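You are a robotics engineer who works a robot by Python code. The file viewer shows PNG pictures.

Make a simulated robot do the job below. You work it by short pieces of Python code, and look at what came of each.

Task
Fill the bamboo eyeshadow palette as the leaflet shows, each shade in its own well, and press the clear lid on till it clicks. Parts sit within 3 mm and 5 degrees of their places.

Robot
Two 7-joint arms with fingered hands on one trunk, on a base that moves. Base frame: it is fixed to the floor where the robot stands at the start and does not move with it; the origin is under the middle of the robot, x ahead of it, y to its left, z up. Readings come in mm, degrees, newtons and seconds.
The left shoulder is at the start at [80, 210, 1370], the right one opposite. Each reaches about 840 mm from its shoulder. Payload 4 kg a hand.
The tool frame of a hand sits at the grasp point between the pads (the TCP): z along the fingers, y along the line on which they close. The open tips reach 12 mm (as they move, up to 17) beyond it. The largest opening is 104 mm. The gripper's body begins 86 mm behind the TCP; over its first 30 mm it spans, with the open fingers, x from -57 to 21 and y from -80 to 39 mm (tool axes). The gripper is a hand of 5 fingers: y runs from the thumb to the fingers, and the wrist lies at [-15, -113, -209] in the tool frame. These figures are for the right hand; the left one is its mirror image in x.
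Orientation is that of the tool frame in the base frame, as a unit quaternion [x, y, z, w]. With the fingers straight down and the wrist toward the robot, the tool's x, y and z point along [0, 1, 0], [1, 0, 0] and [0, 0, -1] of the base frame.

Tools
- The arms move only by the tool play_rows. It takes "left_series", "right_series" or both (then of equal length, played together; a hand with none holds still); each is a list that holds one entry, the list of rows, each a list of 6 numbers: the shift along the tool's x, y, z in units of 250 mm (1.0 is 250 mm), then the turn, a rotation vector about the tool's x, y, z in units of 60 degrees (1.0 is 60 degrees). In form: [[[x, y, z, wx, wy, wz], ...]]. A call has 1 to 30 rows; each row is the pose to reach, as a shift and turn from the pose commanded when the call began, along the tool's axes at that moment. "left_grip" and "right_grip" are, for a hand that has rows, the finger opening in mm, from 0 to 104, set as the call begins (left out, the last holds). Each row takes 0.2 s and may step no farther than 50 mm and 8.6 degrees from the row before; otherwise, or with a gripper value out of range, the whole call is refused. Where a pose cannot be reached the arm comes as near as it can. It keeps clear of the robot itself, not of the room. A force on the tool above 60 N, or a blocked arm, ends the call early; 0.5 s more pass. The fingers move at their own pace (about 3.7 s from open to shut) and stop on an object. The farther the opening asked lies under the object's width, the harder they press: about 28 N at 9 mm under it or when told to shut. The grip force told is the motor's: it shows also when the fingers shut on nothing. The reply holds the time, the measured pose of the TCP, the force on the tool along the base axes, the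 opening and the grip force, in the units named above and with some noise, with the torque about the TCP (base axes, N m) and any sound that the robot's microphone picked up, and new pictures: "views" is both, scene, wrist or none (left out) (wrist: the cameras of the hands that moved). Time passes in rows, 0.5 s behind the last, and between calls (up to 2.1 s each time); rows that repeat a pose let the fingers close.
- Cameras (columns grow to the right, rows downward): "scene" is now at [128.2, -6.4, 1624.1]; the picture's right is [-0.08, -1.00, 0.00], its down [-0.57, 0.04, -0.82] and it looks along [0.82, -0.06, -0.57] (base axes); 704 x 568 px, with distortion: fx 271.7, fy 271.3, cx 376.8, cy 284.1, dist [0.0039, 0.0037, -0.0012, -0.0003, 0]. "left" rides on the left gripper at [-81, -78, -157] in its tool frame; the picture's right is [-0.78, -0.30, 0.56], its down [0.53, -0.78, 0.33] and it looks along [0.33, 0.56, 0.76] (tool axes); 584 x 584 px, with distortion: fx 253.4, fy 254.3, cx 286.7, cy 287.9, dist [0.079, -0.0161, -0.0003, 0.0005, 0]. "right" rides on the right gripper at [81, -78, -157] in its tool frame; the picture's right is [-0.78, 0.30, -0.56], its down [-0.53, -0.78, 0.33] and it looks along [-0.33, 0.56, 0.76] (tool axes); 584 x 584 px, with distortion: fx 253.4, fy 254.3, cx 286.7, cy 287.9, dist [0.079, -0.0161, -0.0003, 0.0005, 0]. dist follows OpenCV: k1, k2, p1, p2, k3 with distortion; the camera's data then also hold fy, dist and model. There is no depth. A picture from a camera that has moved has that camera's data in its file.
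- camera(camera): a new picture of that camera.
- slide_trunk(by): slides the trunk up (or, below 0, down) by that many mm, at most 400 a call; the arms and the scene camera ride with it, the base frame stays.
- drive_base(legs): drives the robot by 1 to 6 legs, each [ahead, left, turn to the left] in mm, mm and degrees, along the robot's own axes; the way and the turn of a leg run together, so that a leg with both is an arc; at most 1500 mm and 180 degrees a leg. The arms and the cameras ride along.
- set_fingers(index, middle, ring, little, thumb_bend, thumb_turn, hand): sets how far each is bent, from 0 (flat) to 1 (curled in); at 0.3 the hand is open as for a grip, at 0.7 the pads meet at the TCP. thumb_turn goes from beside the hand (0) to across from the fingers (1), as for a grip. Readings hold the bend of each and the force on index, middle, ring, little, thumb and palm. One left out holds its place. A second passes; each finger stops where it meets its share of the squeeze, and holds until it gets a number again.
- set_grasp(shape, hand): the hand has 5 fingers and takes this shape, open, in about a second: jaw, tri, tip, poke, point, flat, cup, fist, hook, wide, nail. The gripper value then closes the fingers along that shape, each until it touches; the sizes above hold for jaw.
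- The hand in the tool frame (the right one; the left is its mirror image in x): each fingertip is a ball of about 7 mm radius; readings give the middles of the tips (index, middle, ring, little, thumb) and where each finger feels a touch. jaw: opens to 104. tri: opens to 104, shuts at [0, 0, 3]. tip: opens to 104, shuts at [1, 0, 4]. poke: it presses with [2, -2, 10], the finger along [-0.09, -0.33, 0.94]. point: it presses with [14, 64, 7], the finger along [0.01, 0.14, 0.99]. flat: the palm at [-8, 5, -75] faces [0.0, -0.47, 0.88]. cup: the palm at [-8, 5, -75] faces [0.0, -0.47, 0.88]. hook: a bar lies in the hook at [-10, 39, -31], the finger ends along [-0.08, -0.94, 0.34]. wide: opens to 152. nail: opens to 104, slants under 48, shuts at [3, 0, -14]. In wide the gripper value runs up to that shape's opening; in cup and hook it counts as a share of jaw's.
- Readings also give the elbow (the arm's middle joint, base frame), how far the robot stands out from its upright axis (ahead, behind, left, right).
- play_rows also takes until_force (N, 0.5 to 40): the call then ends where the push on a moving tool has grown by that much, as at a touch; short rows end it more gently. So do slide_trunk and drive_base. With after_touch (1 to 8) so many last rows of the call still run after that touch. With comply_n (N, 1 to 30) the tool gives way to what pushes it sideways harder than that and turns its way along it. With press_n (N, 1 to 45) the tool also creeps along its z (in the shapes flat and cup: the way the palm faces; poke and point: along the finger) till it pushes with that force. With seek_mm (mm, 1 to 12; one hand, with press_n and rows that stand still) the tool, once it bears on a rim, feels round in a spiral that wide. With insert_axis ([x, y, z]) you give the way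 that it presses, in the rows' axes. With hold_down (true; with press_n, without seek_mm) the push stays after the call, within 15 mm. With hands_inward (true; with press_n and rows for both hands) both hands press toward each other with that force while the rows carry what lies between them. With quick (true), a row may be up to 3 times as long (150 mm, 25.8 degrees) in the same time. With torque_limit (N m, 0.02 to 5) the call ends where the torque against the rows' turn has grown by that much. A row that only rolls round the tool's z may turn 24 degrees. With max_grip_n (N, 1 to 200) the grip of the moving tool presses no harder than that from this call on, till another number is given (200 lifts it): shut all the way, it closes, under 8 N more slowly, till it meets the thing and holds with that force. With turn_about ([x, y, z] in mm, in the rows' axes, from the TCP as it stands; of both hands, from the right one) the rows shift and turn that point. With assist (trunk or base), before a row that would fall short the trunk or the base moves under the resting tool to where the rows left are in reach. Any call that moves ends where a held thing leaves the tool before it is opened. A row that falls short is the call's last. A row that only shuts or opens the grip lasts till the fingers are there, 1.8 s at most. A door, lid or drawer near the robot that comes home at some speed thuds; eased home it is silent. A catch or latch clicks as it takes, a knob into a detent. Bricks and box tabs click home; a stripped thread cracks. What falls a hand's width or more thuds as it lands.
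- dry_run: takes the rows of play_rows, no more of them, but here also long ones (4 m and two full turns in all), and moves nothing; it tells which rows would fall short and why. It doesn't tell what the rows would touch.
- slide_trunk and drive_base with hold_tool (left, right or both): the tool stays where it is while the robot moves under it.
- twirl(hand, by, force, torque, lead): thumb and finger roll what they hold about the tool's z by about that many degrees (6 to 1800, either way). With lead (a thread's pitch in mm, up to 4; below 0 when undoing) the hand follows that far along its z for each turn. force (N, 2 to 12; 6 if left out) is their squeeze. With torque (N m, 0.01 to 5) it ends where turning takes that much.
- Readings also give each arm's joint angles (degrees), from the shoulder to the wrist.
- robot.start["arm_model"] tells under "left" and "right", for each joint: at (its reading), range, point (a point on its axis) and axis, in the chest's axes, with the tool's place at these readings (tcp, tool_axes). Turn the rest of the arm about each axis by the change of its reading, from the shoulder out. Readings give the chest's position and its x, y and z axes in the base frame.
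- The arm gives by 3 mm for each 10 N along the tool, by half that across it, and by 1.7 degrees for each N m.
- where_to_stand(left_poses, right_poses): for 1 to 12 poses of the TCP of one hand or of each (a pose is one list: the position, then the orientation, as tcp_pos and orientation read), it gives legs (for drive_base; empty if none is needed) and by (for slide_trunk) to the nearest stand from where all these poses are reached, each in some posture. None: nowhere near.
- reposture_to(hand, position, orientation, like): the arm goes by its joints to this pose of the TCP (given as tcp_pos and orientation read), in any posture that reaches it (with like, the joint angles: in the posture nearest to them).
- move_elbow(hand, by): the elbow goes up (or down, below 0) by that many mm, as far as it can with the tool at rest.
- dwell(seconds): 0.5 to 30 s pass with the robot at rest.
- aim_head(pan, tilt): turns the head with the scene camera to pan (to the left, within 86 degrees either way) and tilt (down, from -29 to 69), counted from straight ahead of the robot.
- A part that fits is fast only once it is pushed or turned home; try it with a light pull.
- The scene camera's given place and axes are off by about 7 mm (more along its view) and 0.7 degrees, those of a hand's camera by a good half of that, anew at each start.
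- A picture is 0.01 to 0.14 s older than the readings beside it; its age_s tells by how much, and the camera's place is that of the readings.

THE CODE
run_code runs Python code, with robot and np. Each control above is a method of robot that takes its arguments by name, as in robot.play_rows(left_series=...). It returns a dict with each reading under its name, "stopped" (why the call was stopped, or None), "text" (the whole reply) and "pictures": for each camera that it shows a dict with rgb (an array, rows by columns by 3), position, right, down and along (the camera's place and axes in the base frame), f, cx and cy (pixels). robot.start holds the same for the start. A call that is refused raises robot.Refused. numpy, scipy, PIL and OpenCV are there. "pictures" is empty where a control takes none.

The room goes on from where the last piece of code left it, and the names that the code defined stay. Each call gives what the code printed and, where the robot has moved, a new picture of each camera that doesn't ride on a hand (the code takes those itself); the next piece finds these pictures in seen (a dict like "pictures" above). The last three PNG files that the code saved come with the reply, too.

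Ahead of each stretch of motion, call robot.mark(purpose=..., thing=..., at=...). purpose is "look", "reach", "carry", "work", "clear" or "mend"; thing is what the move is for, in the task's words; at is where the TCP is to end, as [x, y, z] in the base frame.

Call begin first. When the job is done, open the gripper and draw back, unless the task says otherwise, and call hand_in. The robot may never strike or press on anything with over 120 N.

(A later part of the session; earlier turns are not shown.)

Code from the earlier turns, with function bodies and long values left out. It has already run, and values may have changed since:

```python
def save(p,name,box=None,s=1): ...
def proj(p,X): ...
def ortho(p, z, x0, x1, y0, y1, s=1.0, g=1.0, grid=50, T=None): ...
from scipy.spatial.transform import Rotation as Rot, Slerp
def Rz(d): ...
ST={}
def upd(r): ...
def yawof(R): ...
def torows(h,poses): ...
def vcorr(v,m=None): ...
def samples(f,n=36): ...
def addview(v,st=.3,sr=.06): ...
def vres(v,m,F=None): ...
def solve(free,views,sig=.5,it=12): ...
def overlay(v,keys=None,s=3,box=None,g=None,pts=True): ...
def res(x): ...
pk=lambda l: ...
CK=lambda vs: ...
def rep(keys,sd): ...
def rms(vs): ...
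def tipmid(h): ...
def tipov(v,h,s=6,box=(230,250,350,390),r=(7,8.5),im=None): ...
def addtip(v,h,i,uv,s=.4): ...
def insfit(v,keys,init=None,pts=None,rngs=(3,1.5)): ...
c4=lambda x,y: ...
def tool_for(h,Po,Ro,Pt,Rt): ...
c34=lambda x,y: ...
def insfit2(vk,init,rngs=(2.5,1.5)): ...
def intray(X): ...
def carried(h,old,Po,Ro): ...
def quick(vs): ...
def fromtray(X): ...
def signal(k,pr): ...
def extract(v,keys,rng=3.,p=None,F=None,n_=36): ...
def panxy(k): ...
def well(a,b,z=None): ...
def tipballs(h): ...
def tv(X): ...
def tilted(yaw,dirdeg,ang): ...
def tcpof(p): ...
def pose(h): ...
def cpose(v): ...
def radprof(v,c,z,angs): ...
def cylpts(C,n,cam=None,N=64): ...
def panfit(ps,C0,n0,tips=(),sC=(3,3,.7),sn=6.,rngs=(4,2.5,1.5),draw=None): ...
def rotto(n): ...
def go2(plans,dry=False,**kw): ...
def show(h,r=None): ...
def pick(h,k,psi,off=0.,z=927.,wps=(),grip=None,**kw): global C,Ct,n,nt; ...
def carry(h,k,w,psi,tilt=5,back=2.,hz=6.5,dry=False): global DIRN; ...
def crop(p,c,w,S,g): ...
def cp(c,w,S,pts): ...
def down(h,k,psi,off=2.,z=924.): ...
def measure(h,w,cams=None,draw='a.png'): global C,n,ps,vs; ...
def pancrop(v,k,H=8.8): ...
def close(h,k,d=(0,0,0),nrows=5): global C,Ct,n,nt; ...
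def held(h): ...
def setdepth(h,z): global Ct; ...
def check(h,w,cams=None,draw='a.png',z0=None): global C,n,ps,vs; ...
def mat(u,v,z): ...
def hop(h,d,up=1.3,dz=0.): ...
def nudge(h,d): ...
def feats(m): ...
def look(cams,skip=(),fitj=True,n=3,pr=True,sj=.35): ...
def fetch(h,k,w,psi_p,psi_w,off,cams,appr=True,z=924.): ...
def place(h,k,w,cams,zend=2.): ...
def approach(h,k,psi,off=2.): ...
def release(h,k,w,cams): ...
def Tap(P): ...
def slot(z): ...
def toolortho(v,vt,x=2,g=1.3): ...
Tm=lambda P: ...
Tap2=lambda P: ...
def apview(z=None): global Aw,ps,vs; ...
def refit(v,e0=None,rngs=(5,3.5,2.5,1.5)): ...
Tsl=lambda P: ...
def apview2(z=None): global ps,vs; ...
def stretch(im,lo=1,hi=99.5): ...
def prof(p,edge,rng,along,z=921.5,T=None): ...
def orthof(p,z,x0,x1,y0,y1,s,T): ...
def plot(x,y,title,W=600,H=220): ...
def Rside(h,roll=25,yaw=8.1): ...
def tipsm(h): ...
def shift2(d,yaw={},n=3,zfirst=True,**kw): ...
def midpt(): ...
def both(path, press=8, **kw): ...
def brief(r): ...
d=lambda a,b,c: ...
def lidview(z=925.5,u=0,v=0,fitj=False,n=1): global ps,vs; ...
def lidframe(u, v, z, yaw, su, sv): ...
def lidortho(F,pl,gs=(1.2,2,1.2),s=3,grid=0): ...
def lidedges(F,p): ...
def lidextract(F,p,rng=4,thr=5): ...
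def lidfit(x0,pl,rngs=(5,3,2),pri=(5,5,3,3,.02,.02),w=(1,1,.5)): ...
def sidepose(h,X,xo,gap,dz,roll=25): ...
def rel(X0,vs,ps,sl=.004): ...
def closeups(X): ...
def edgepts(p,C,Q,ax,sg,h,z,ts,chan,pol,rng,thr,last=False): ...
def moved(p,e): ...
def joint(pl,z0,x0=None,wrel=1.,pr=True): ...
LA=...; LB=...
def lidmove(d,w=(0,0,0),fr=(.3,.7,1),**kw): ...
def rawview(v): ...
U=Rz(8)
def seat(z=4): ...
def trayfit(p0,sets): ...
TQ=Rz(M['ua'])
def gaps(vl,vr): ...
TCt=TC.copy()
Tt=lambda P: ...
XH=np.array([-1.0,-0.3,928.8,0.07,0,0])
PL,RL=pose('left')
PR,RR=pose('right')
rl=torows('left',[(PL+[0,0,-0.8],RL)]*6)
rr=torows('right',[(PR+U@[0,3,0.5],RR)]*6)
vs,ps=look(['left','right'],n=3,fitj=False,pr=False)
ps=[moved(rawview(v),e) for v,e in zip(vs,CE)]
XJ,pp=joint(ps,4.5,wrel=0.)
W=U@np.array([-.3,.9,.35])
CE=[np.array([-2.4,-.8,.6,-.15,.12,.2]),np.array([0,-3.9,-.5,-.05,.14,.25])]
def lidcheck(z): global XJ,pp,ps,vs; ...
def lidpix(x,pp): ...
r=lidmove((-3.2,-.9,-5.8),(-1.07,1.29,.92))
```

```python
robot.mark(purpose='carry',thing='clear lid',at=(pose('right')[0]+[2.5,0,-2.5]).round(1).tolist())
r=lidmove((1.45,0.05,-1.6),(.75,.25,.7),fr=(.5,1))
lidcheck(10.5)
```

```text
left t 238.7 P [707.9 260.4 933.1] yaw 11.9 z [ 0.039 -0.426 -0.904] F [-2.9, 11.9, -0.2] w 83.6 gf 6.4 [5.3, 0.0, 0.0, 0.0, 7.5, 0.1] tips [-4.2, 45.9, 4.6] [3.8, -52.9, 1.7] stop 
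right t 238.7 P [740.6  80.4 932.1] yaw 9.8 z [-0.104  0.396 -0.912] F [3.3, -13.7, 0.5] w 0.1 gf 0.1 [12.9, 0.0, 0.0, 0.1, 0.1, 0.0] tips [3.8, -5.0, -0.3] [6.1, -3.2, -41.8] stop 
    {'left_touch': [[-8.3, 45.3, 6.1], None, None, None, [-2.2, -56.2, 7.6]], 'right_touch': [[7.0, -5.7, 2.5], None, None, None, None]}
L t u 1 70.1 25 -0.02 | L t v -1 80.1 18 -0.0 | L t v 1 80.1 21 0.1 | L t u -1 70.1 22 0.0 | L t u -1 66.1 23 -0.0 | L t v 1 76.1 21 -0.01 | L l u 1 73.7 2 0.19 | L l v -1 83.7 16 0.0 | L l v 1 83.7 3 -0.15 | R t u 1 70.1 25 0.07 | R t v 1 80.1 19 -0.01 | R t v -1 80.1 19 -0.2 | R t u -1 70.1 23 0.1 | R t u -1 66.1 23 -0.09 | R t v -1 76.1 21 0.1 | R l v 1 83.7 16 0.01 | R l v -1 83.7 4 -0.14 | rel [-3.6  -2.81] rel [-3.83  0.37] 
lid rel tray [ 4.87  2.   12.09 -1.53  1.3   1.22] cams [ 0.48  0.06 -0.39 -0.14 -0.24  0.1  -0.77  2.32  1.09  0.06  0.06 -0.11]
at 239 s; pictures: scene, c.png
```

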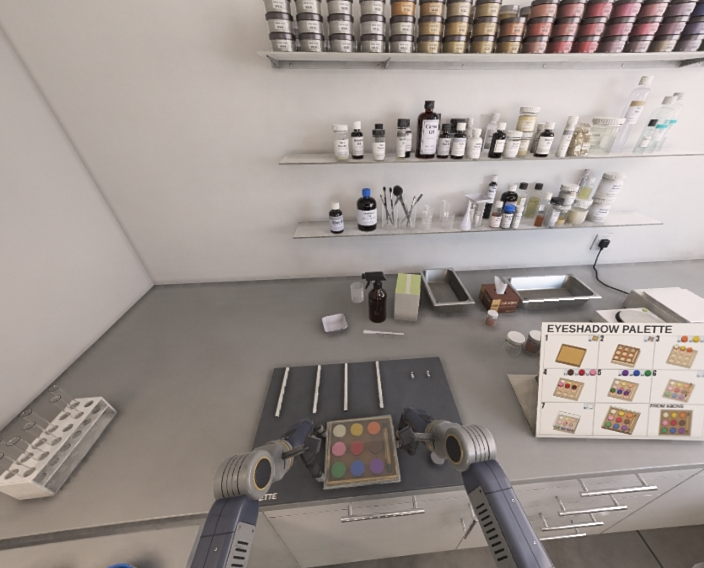

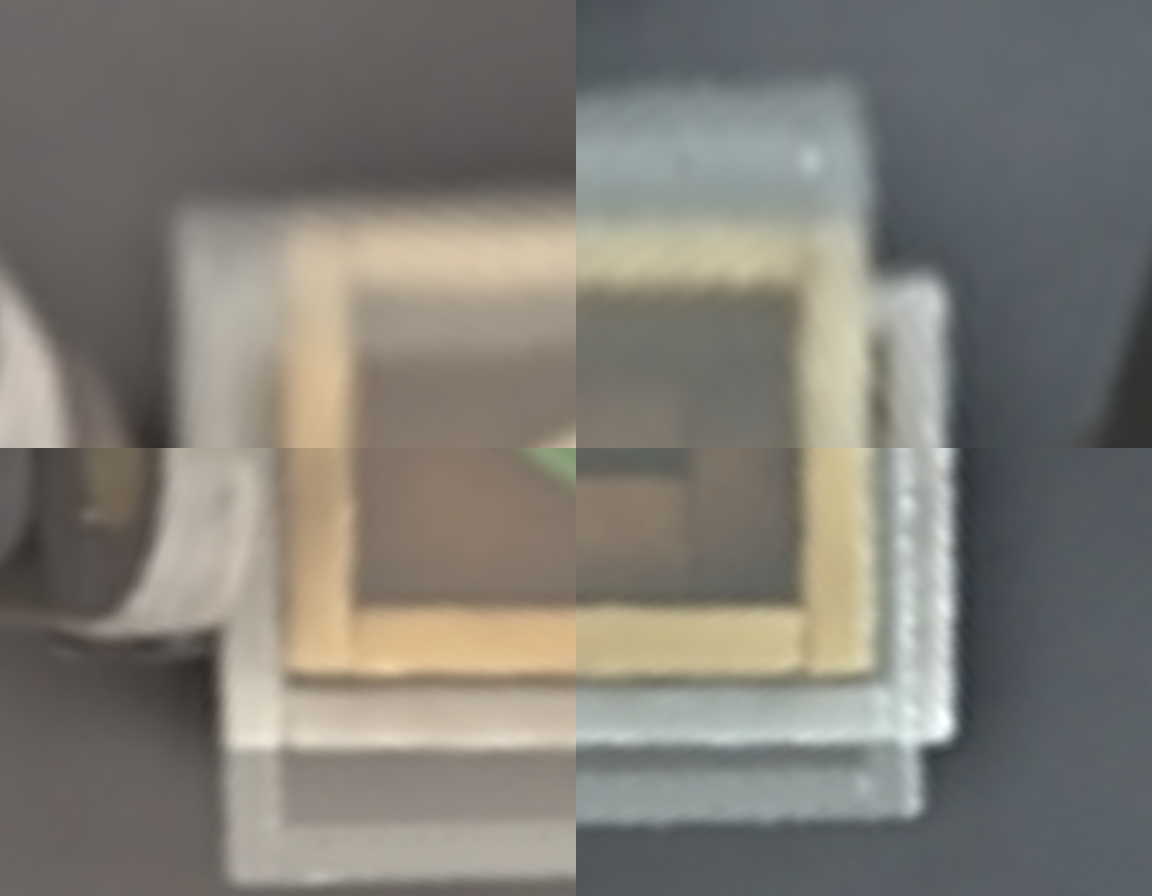

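```python
def lidcheck(z,x0=(0,0,0)):
    global vs,ps,XJ,pp
    vs,ps=look(['left','right'],n=3,fitj=False,pr=False)
    ps=[moved(rawview(v),e) for v,e in zip(vs,CE)]
    XJ,pp=joint(ps,z,np.r_[x0[0],x0[1],z,0,0,x0[2],np.zeros(12)],wrel=0.)
CE=[CE[0]+[.5,.1,-.3,0,0,.1],CE[1]+[-.3,1.5,1,.05,.03,-.05]]
lidcheck(11.5,(-7.5,1.9,1.3))
save(np.hstack([np.vstack([ortho(p,0,a-14,a+14,s*80-18,s*80+18,16,g=g,grid=0,T=Tt) for a in(70,-70)]) for p,g,s in zip(pp,(1.2,2),(1,-1))]),'b.png')
closeups(XH)
```

```text
L t u 1 70.1 25 0.06 | L t v -1 80.1 18 -0.02 | L t v 1 80.1 21 0.0 | L t u -1 70.1 22 -0.0 | L t u -1 66.1 23 0.0 | L t v 1 76.1 21 0.01 | L l u 1 73.7 25 -0.02 | L l v -1 83.7 15 0.0 | L l v 1 83.7 10 0.0 | R t u 1 70.1 25 -0.0 | R t v 1 80.1 19 -0.01 | R t v -1 80.1 18 -0.36 | R t u -1 70.1 23 0.1 | R t u -1 66.1 23 -0.1 | R t v -1 76.1 21 0.09 | R l u 1 73.7 25 0.08 | R l v 1 83.7 15 0.0 | R l v -1 83.7 10 -0.01 | rel [ 8.43 -2.54] rel [8.05 0.66] 
lid rel tray [-7.06  1.53 12.37 -1.43  1.36  1.28] cams [ 0.28 -0.41  0.41 -0.02 -0.15 -0.   -0.42  0.85  0.07 -0.01  0.03 -0.04]
at 239 s; pictures: b.png, c.png, a.png
```

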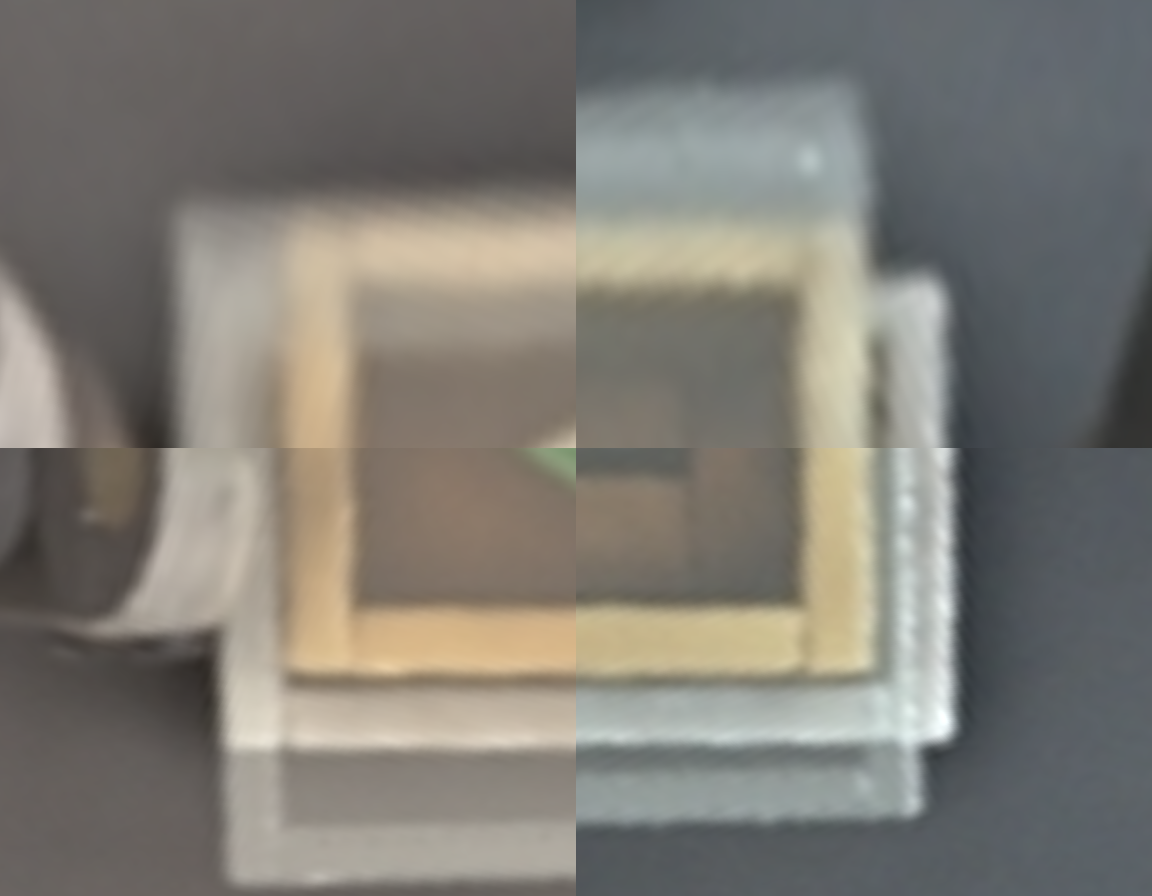

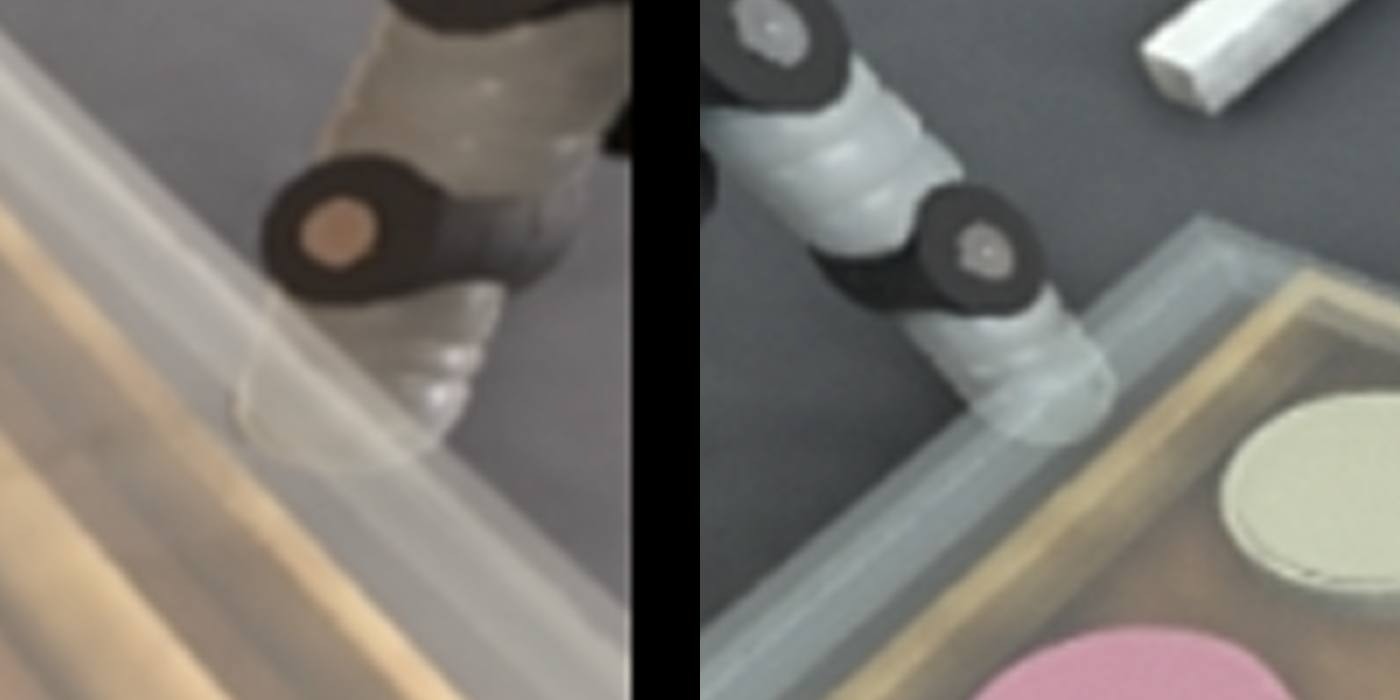

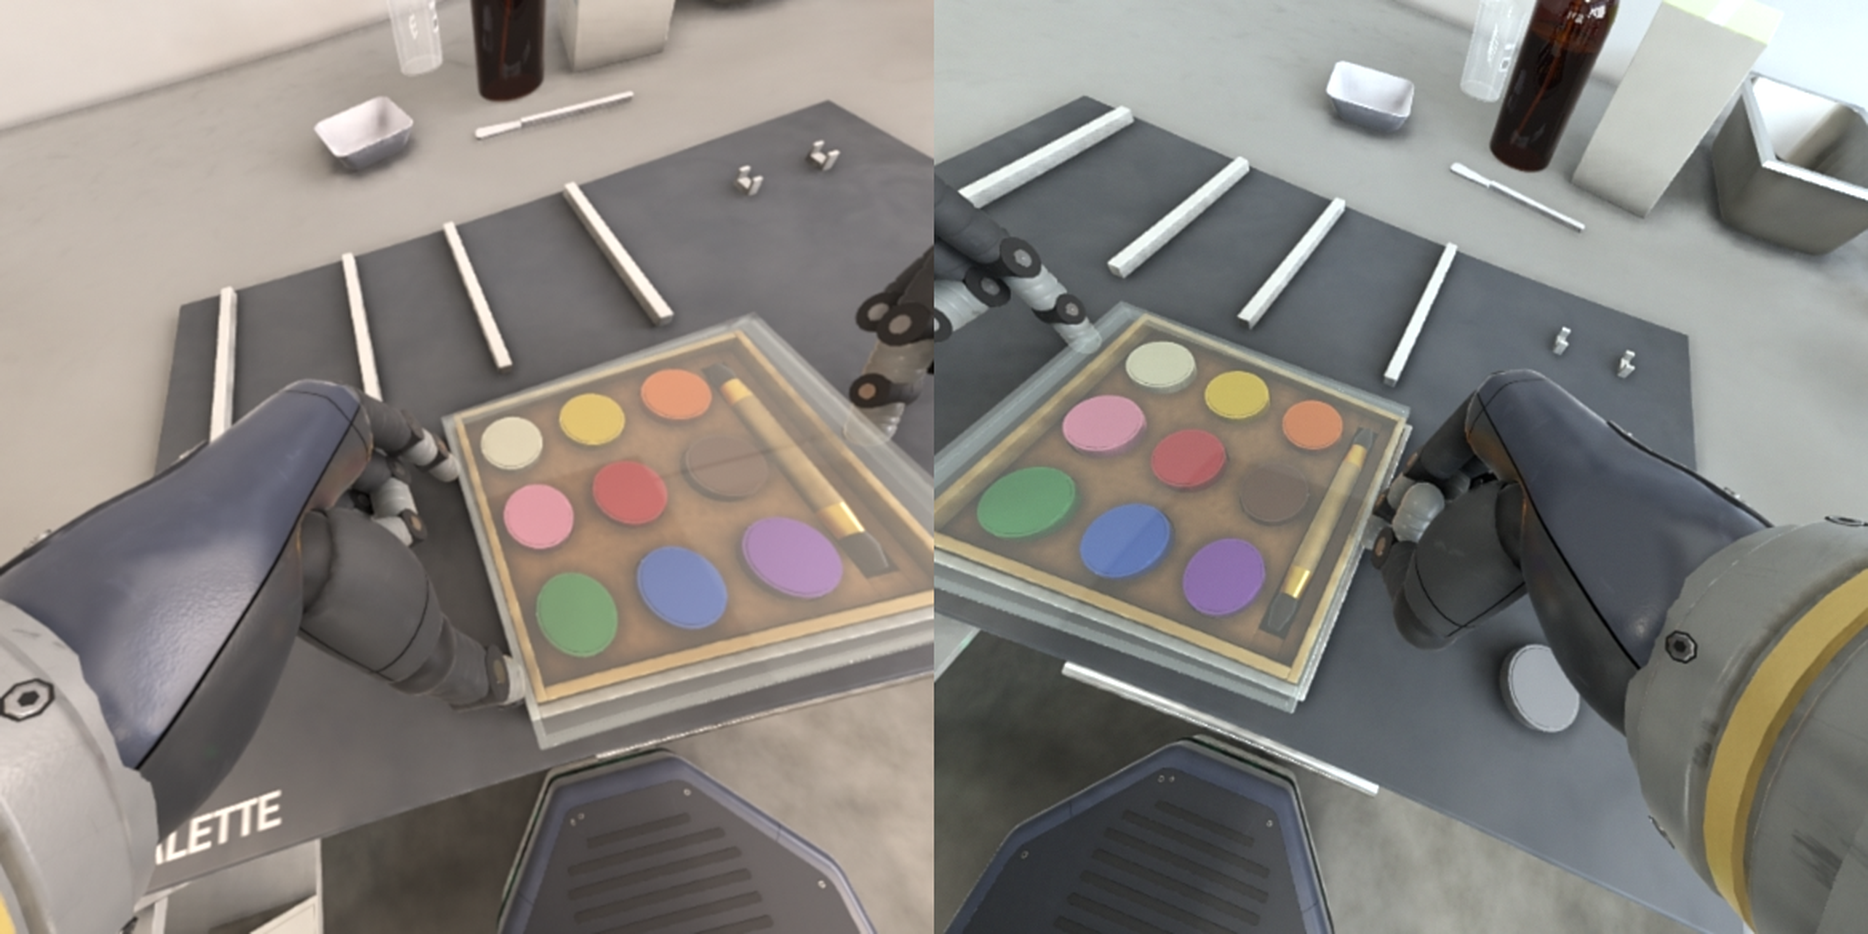

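```python
robot.mark(purpose='mend',thing='clear lid',at=(pose('right')[0]+[5,-1,-3]).round(1).tolist())
r=lidmove((7.0,-1.4,-1.0),(1.35,-1.3,-1.25),fr=(.3,.7,1))
lidcheck(11.2)
```

```text
left t 239.7 P [715.6 261.7 933.3] yaw 10.4 z [ 0.041 -0.4   -0.916] F [-4.4, 14.9, -0.3] w 84.1 gf 7.4 [4.7, 0.1, 0.1, 0.1, 10.0, 0.0] tips [-8.3, 49.6, 4.4] [1.8, -49.2, 3.0] stop 
right t 239.7 P [744.9  80.5 929.4] yaw 8.4 z [-0.073  0.421 -0.904] F [4.2, -14.2, -0.5] w 0.1 gf 0.1 [14.6, 0.1, 0.1, 0.1, 0.0, 0.0] tips [4.2, -7.9, -1.0] [6.1, -3.2, -41.8] stop 
    {'left_touch': [[-12.3, 49.6, 5.8], None, None, None, [-2.7, -51.8, 7.9]], 'right_touch': [[6.9, -7.1, 1.6], None, None, None, None]}
L t u 1 70.1 25 -0.0 | L t v -1 80.1 16 -0.08 | L t v 1 80.1 21 -0.3 | L t u -1 70.1 20 -0.0 | L t u -1 66.1 21 -0.0 | L t v 1 76.1 21 0.1 | L l u 1 73.7 25 -0.01 | L l v -1 83.7 14 0.02 | L l v 1 83.7 10 0.01 | R t u 1 70.1 25 -0.0 | R t v 1 80.1 17 0.0 | R t v -1 80.1 21 0.3 | R t u -1 70.1 21 -0.0 | R t u -1 66.1 21 -0.0 | R t v -1 76.1 21 -0.1 | R l u 1 73.7 25 -0.01 | R l v 1 83.7 16 0.01 | R l v -1 83.7 10 -0.0 | rel [2.81 0.16] rel [ 9.11 -0.59] 
lid rel tray [ 1.58 -1.46 11.16 -0.3  -1.4  -1.47] cams [ 0.14  0.33 -0.44  0.02  0.    0.12  1.19 -0.93 -0.72 -0.1  -0.01  0.13]
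at 240 s; pictures: scene, c.png
```

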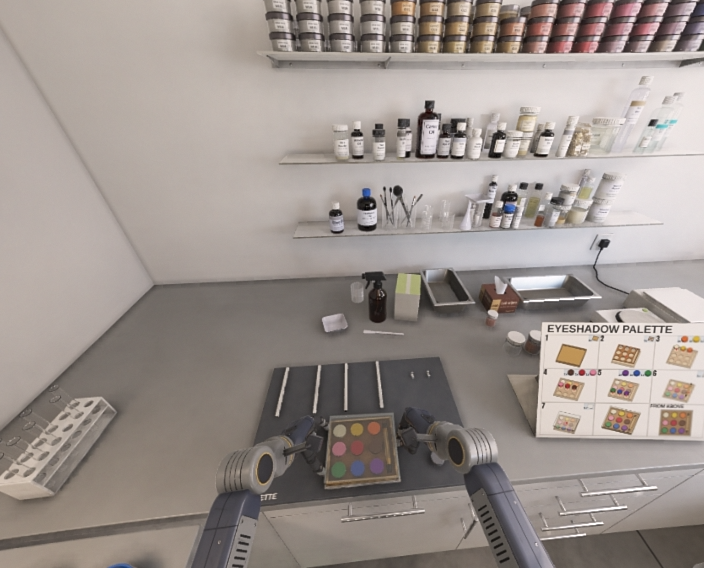

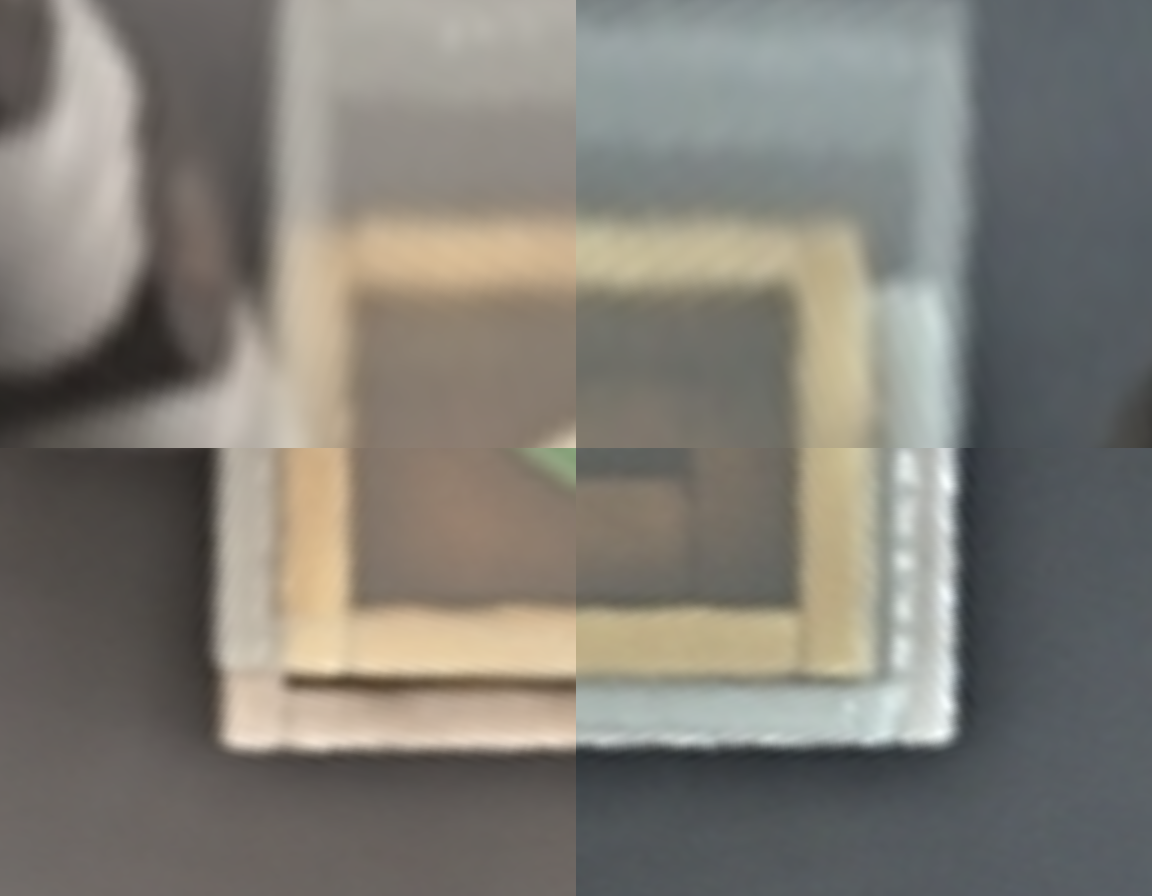

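```python
r=upd(robot.set_fingers(hand='right',little=.96));show('left');show('right',r);print(r['right_bend'],r['right_shape'])
lidcheck(11.2,(1,-1.3,-1.5))
```

```text
left t 240.6 P [715.8 262.  933.2] yaw 10.5 z [ 0.041 -0.4   -0.915] F [-3.3, 14.5, -0.4] w 84.1 gf 7.6 [5.5, 0.0, 0.0, 0.1, 9.5, 0.0] tips [-8.3, 49.6, 4.4] [1.0, -47.9, 3.2] stop 
right t 240.6 P [744.5  80.1 929.5] yaw 8.4 z [-0.073  0.421 -0.904] F [2.8, -15.1, 1.2] w 26.7 gf 7.6 [14.9, 0.1, 0.0, 0.0, 0.0, 0.0] tips [3.0, -6.1, 1.4] [6.3, -4.1, -40.4] stop 
    {'left_mean force': [-3.57, 14.77, -0.36], 'left_touch': [[-11.3, 51.4, 6.3], None, None, None, [-2.7, -52.7, 8.4]], 'right_mean force': [2.93, -14.68, 0.14], 'right_touch': [[7.6, -6.0, 1.7], None, None, None, None]}
[0.73, 0.93, 0.95, 0.96, 1.0, 1.0] fingers
L t u 1 70.1 25 0.07 | L t v -1 80.1 16 -0.07 | L t v 1 80.1 21 -0.21 | L t u -1 70.1 20 0.0 | L t u -1 66.1 21 -0.0 | L t v 1 76.1 21 0.09 | L l u 1 73.7 25 -0.01 | L l v -1 83.7 14 -0.0 | L l v 1 83.7 10 0.01 | R t u 1 70.1 25 -0.0 | R t v 1 80.1 17 0.01 | R t v -1 80.1 21 0.2 | R t u -1 70.1 21 0.01 | R t u -1 66.1 21 0.01 | R t v -1 76.1 21 -0.1 | R l u 1 73.7 25 -0.0 | R l v 1 83.7 16 0.01 | R l v -1 83.7 10 -0.02 | rel [2.76 0.49] rel [ 7.8  -0.63] 
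lid rel tray [ 2.13 -1.54 10.77  0.09 -1.34 -1.4 ] cams [ 0.19  0.33 -0.4   0.05 -0.02  0.01  0.8  -1.07 -0.63 -0.04 -0.04  0.07]
at 241 s; pictures: scene, c.png
```

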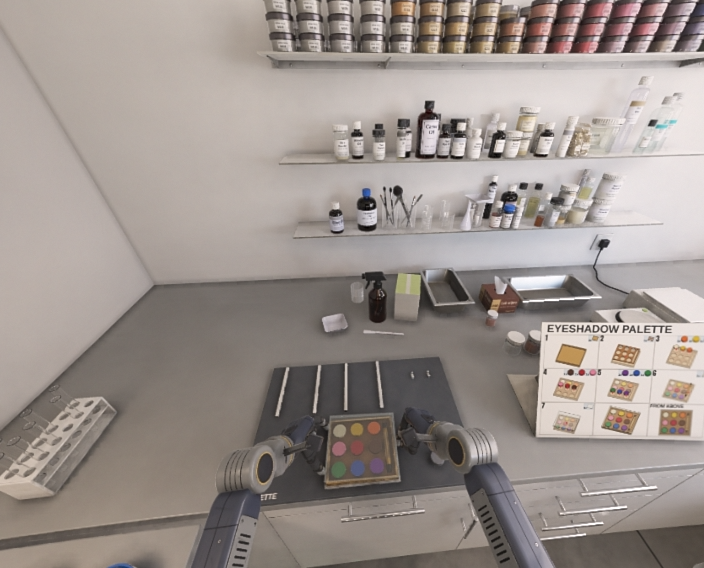

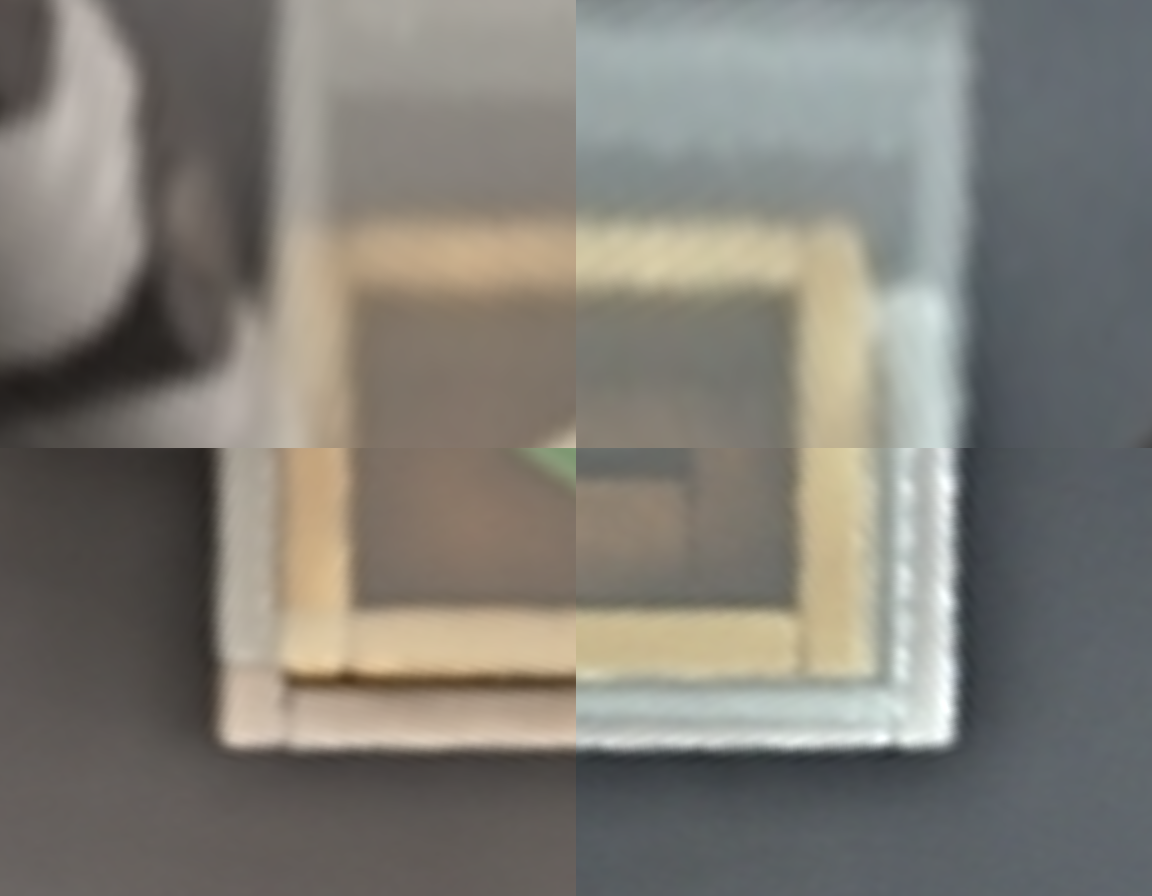

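```python
robot.mark(purpose='mend',thing='clear lid',at=(pose('right')[0]+[0,1.5,0]).round(1).tolist())
r=lidmove((-1.85,1.5,-.3),(-.05,.8,1.2),fr=(.3,.7,1))
lidcheck(10.5)
```

```text
left t 241.7 P [711.8 263.2 932. ] yaw 11.8 z [ 0.043 -0.402 -0.914] F [-2.8, 12.7, -0.5] w 84.1 gf 6.4 [3.7, 0.0, 0.1, 0.0, 9.0, 0.1] tips [-9.1, 50.8, 4.0] [-0.4, -48.0, 2.9] stop 
right t 241.7 P [746.1  80.9 927.8] yaw 9.6 z [-0.095  0.422 -0.902] F [3.1, -13.4, 0.2] w 26.7 gf 6.6 [13.0, 0.1, 0.0, 0.1, 0.0, 0.0] tips [3.0, -6.1, 1.4] [6.3, -4.1, -40.4] stop 
    {'left_touch': [[-13.6, 50.3, 6.4], None, None, None, [-3.8, -53.0, 8.5]], 'right_touch': [[7.1, -5.9, 3.0], None, None, None, None]}
L t u 1 70.1 25 0.0 | L t v -1 80.1 16 -0.05 | L t v 1 80.1 21 -0.0 | L t u -1 70.1 21 -0.0 | L t u -1 66.1 21 0.1 | L t v 1 76.1 21 -0.0 | L l u 1 73.7 25 0.0 | L l v -1 83.7 14 0.01 | L l v 1 83.7 10 -0.01 | R t u 1 70.1 25 0.0 | R t v 1 80.1 18 0.05 | R t v -1 80.1 21 0.2 | R t u -1 70.1 21 -0.0 | R t u -1 66.1 22 0.0 | R t v -1 76.1 21 -0.1 | R l u 1 73.7 25 0.0 | R l v 1 83.7 17 0.01 | R l v -1 83.7 10 -0.09 | rel [2.53 1.17] rel [ 7.53 -0.63] 
lid rel tray [ 0.52 -0.61 10.69  0.6  -0.94 -0.29] cams [ 0.03  0.28  1.42  0.09 -0.09 -0.3  -1.14 -0.64  0.36 -0.11 -0.04 -0.08]
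at 242 s; pictures: scene, c.png
```

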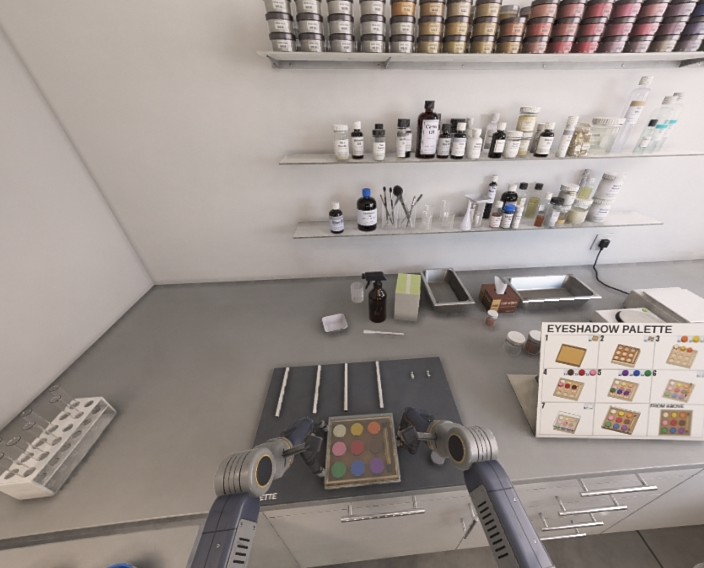

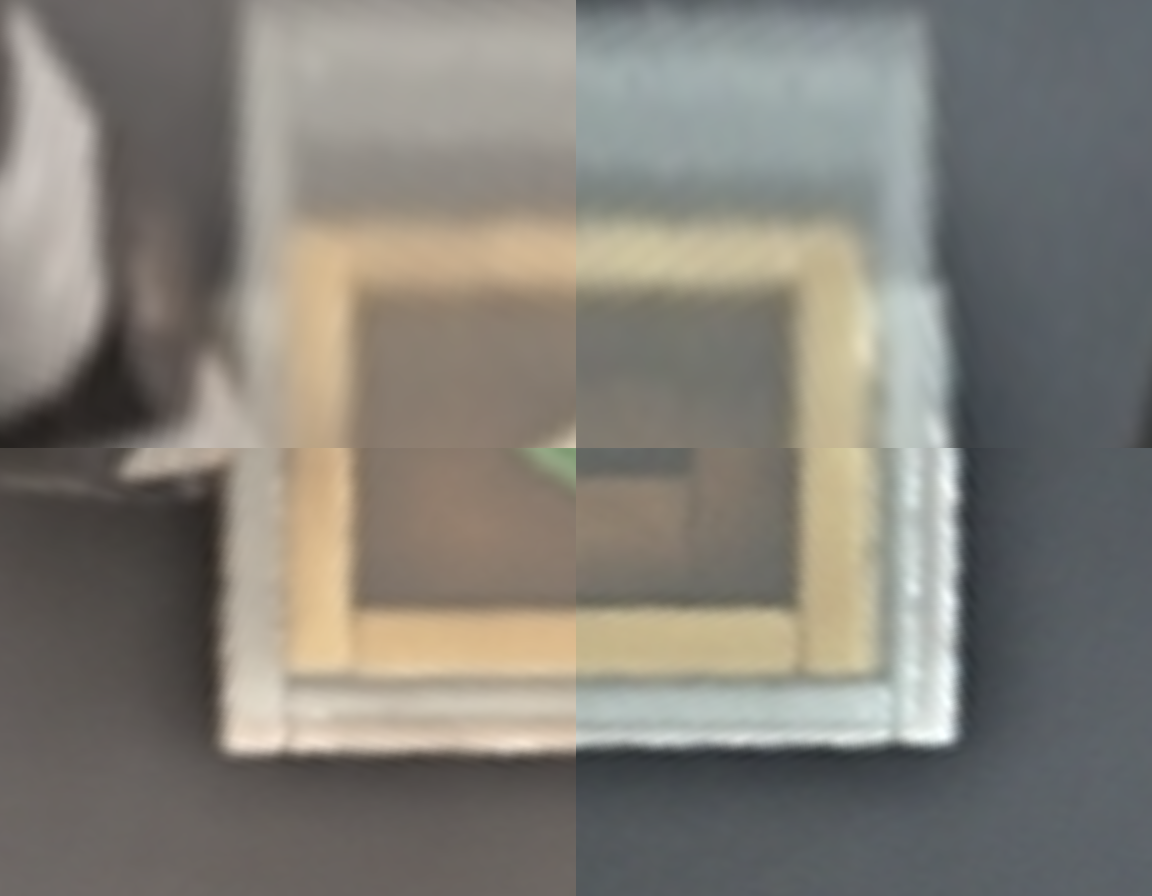

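```python
robot.mark(purpose='mend',thing='clear lid',at=(pose('right')[0]+[0,1,-4]).round(1).tolist())
W=U@np.array([-.4,.4,.28])
r=both([(U@np.array(d,float),W*f) for d,f in[((-.5,.9,-.3),.8),((-.65,1.15,-1.2),1),((-.65,1.15,-2.6),1),((-.65,1.15,-4.2),1)]],press=13,until_force=4)
lidcheck(6.7)
print(ST['left_moment'],ST['right_moment'])
```

```text
left t 242.9 P [712.4 264.4 928.6] yaw 11.8 z [ 0.042 -0.408 -0.912] F [-3.9, 13.0, -1.4] w 84.1 gf 6.3 [4.0, 0.0, 0.0, 0.0, 9.3, 0.0] tips [-9.1, 50.8, 4.0] [-0.4, -48.0, 2.9] stop 
right t 242.9 P [743.8  81.3 923.9] yaw 9.7 z [-0.104  0.413 -0.905] F [3.3, -12.9, 0.8] w 26.7 gf 6.8 [13.4, 0.0, 0.1, 0.1, 0.0, 0.0] tips [3.0, -6.1, 1.4] [6.3, -4.1, -40.4] stop 
    {'left_touch': [[-13.0, 50.1, 6.0], None, None, None, [-4.3, -52.2, 8.1]], 'right_touch': [[6.2, -6.5, 3.1], None, None, None, None]}
L t u 1 70.1 25 0.01 | L t v -1 80.1 15 -0.01 | L t v 1 80.1 21 0.08 | L t u -1 70.1 20 0.0 | L t u -1 66.1 21 -0.0 | L t v 1 76.1 21 -0.02 | L l u 1 73.7 25 -0.0 | L l v -1 83.7 14 -0.0 | L l v 1 83.7 10 0.0 | R t u 1 70.1 25 0.01 | R t v 1 80.1 17 -0.0 | R t v -1 80.1 21 0.1 | R t u -1 70.1 21 0.0 | R t u -1 66.1 22 -0.01 | R t v -1 76.1 21 -0.01 | R l u 1 73.7 25 0.0 | R l v 1 83.7 17 0.01 | R l v -1 83.7 10 -0.01 | rel [2.61 1.14] rel [ 7.54 -0.6 ] 
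lid rel tray [ 0.24  0.28  6.81  0.29 -0.7  -0.01] cams [-1.17 -0.12  0.38 -0.02 -0.06  0.01  1.15 -0.45  0.95 -0.04 -0.02 -0.01]
[0.05, 0.05, -0.32] [0.0, 0.0, 0.08]
at 243 s; pictures: scene, c.png
```

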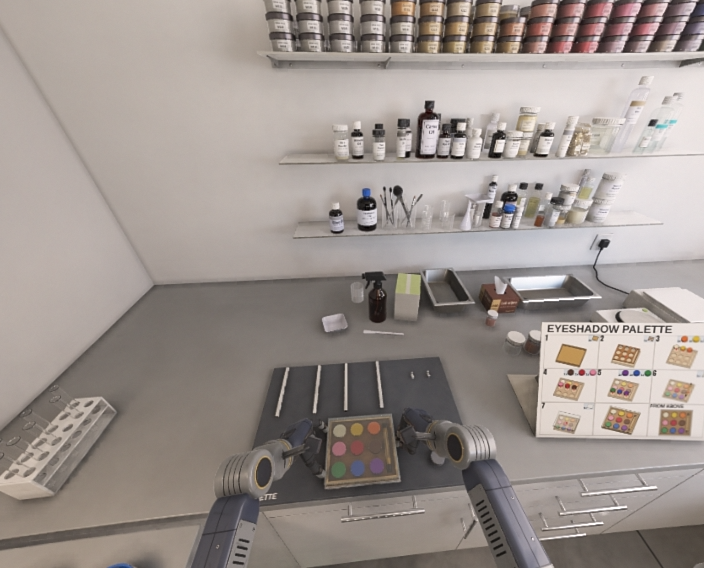

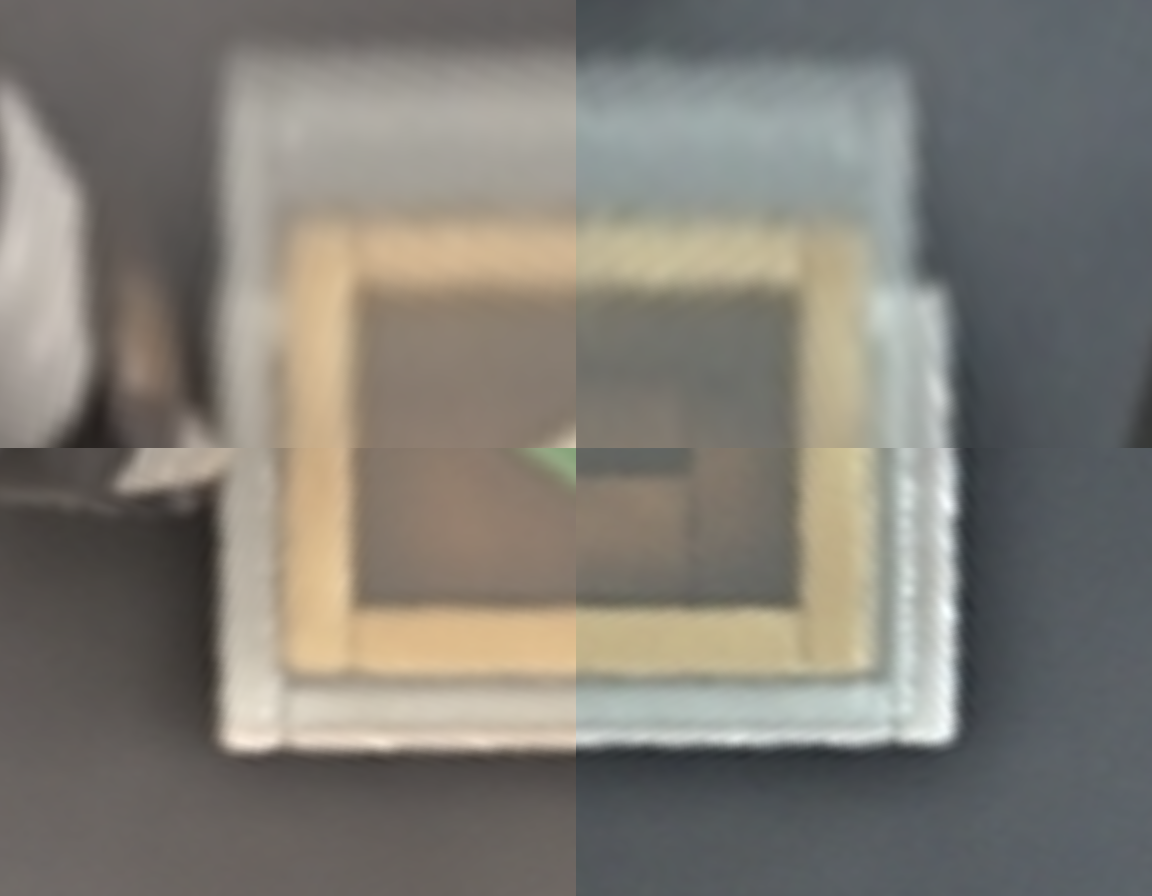

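```python
robot.mark(purpose='mend',thing='clear lid',at=(pose('right')[0]+[0,0,-1.5]).round(1).tolist())
r=lidmove((-.1,.1,-1.9),(-.25,.5,0),fr=(.5,1),until_force=4)
lidcheck(5)
if XJ[2]<5.9 and abs(XJ[3])<.8 and abs(XJ[4])<.9:
    robot.mark(purpose='clear',thing='clear lid',at=(pose('right')[0]+U@[0,-9,0]).round(1).tolist())
    r=shift2({'left':(0,16,0),'right':(0,-16,0)},n=5,zfirst=False);print('heard',r.get('heard'))
    CE=[np.array([-2,-1,0,0,.15,0]),np.array([-1.2,-3,-.5,0,.1,0])]
    lidcheck(4.3)
```

```text
left t 243.8 P [710.8 264.6 925. ] yaw 11.9 z [ 0.032 -0.414 -0.91 ] F [-3.9, 13.1, -0.3] w 84.1 gf 6.7 [4.3, 0.0, 0.0, 0.1, 9.2, 0.1] tips [-9.1, 50.8, 4.0] [0.4, -48.2, 4.1] stop 
right t 243.8 P [745.7  80.7 923.1] yaw 10.0 z [-0.112  0.408 -0.906] F [3.8, -14.1, -1.0] w 26.7 gf 7.0 [14.6, 0.1, 0.0, 0.0, 0.0, 0.0] tips [3.0, -6.1, 1.4] [6.3, -4.1, -40.4] stop 
    {'left_touch': [[-13.1, 50.6, 5.8], None, None, None, [-3.4, -52.6, 8.9]], 'right_touch': [[6.7, -5.6, 3.0], None, None, None, None]}
L t u 1 70.1 25 0.0 | L t v -1 80.1 15 -0.06 | L t v 1 80.1 21 0.0 | L t u -1 70.1 20 0.01 | L t u -1 66.1 21 -0.0 | L t v 1 76.1 21 -0.0 | L l u 1 73.7 25 -0.01 | L l v -1 83.7 14 -0.0 | L l v 1 83.7 10 0.02 | R t u 1 70.1 25 0.0 | R t v 1 80.1 17 0.01 | R t v -1 80.1 21 0.11 | R t u -1 70.1 21 0.0 | R t u -1 66.1 21 -0.0 | R t v -1 76.1 21 -0.09 | R l u 1 73.7 25 -0.01 | R l v 1 83.7 16 0.0 | R l v -1 83.7 10 0.05 | rel [2.45 1.5 ] rel [ 8.   -0.83] 
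lid rel tray [ 0.13  0.09  4.6  -0.27  0.02  0.2 ] cams [-0.15 -0.34  0.79 -0.05 -0.05 -0.11 -0.   -0.02  0.14 -0.03 -0.02  0.07]
left t 244.9 P [710.2 270.1 926.5] yaw 11.9 z [ 0.034 -0.427 -0.904] F [0.1, -0.1, -0.7] w 84.5 gf 0.1 [0.0, 0.1, 0.1, 0.0, 0.1, 0.0] tips [-5.7, 48.4, 3.5] [-5.2, -52.0, 3.6] stop stopped in row 5 (left hand): the held thing left the tool; the commanded pose is now the measured one
right t 244.9 P [744.4  76.  924.7] yaw 10.4 z [-0.118  0.414 -0.902] F [0.2, 0.5, 0.0] w 26.6 gf 0.0 [0.0, 0.0, 0.1, 0.1, 0.1, 0.0] tips [3.0, -6.1, 1.4] [6.3, -4.1, -40.4] stop stopped in row 5 (left hand): the held thing left the tool; the commanded pose is now the measured one
heard None
L t u 1 70.1 25 0.0 | L t v -1 80.1 14 -0.05 | L t v 1 80.1 21 -0.0 | L t u -1 70.1 19 0.09 | L t u -1 66.1 19 -0.11 | L t v 1 76.1 21 -0.0 | L l u 1 73.7 25 -0.01 | L l v -1 83.7 13 0.01 | L l v 1 83.7 10 0.78 | R t u 1 70.1 25 0.0 | R t v 1 80.1 17 0.01 | R t v -1 80.1 21 0.2 | R t u -1 70.1 21 0.01 | R t u -1 66.1 21 -0.09 | R t v -1 76.1 21 -0.1 | R l u 1 73.7 25 -0.0 | R l v 1 83.7 16 -0.0 | R l v -1 83.7 8 0.16 | rel [4.3  9.38] rel [ 6.1 -5.4] 
lid rel tray [-0.11 -0.01  4.55  0.15  0.31  0.12] cams [ 0.75  1.97 -0.36 -0.04 -0.19 -0.25  0.12  0.82  0.72 -0.05 -0.07 -0.14]
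at 245 s; pictures: scene, c.png
```

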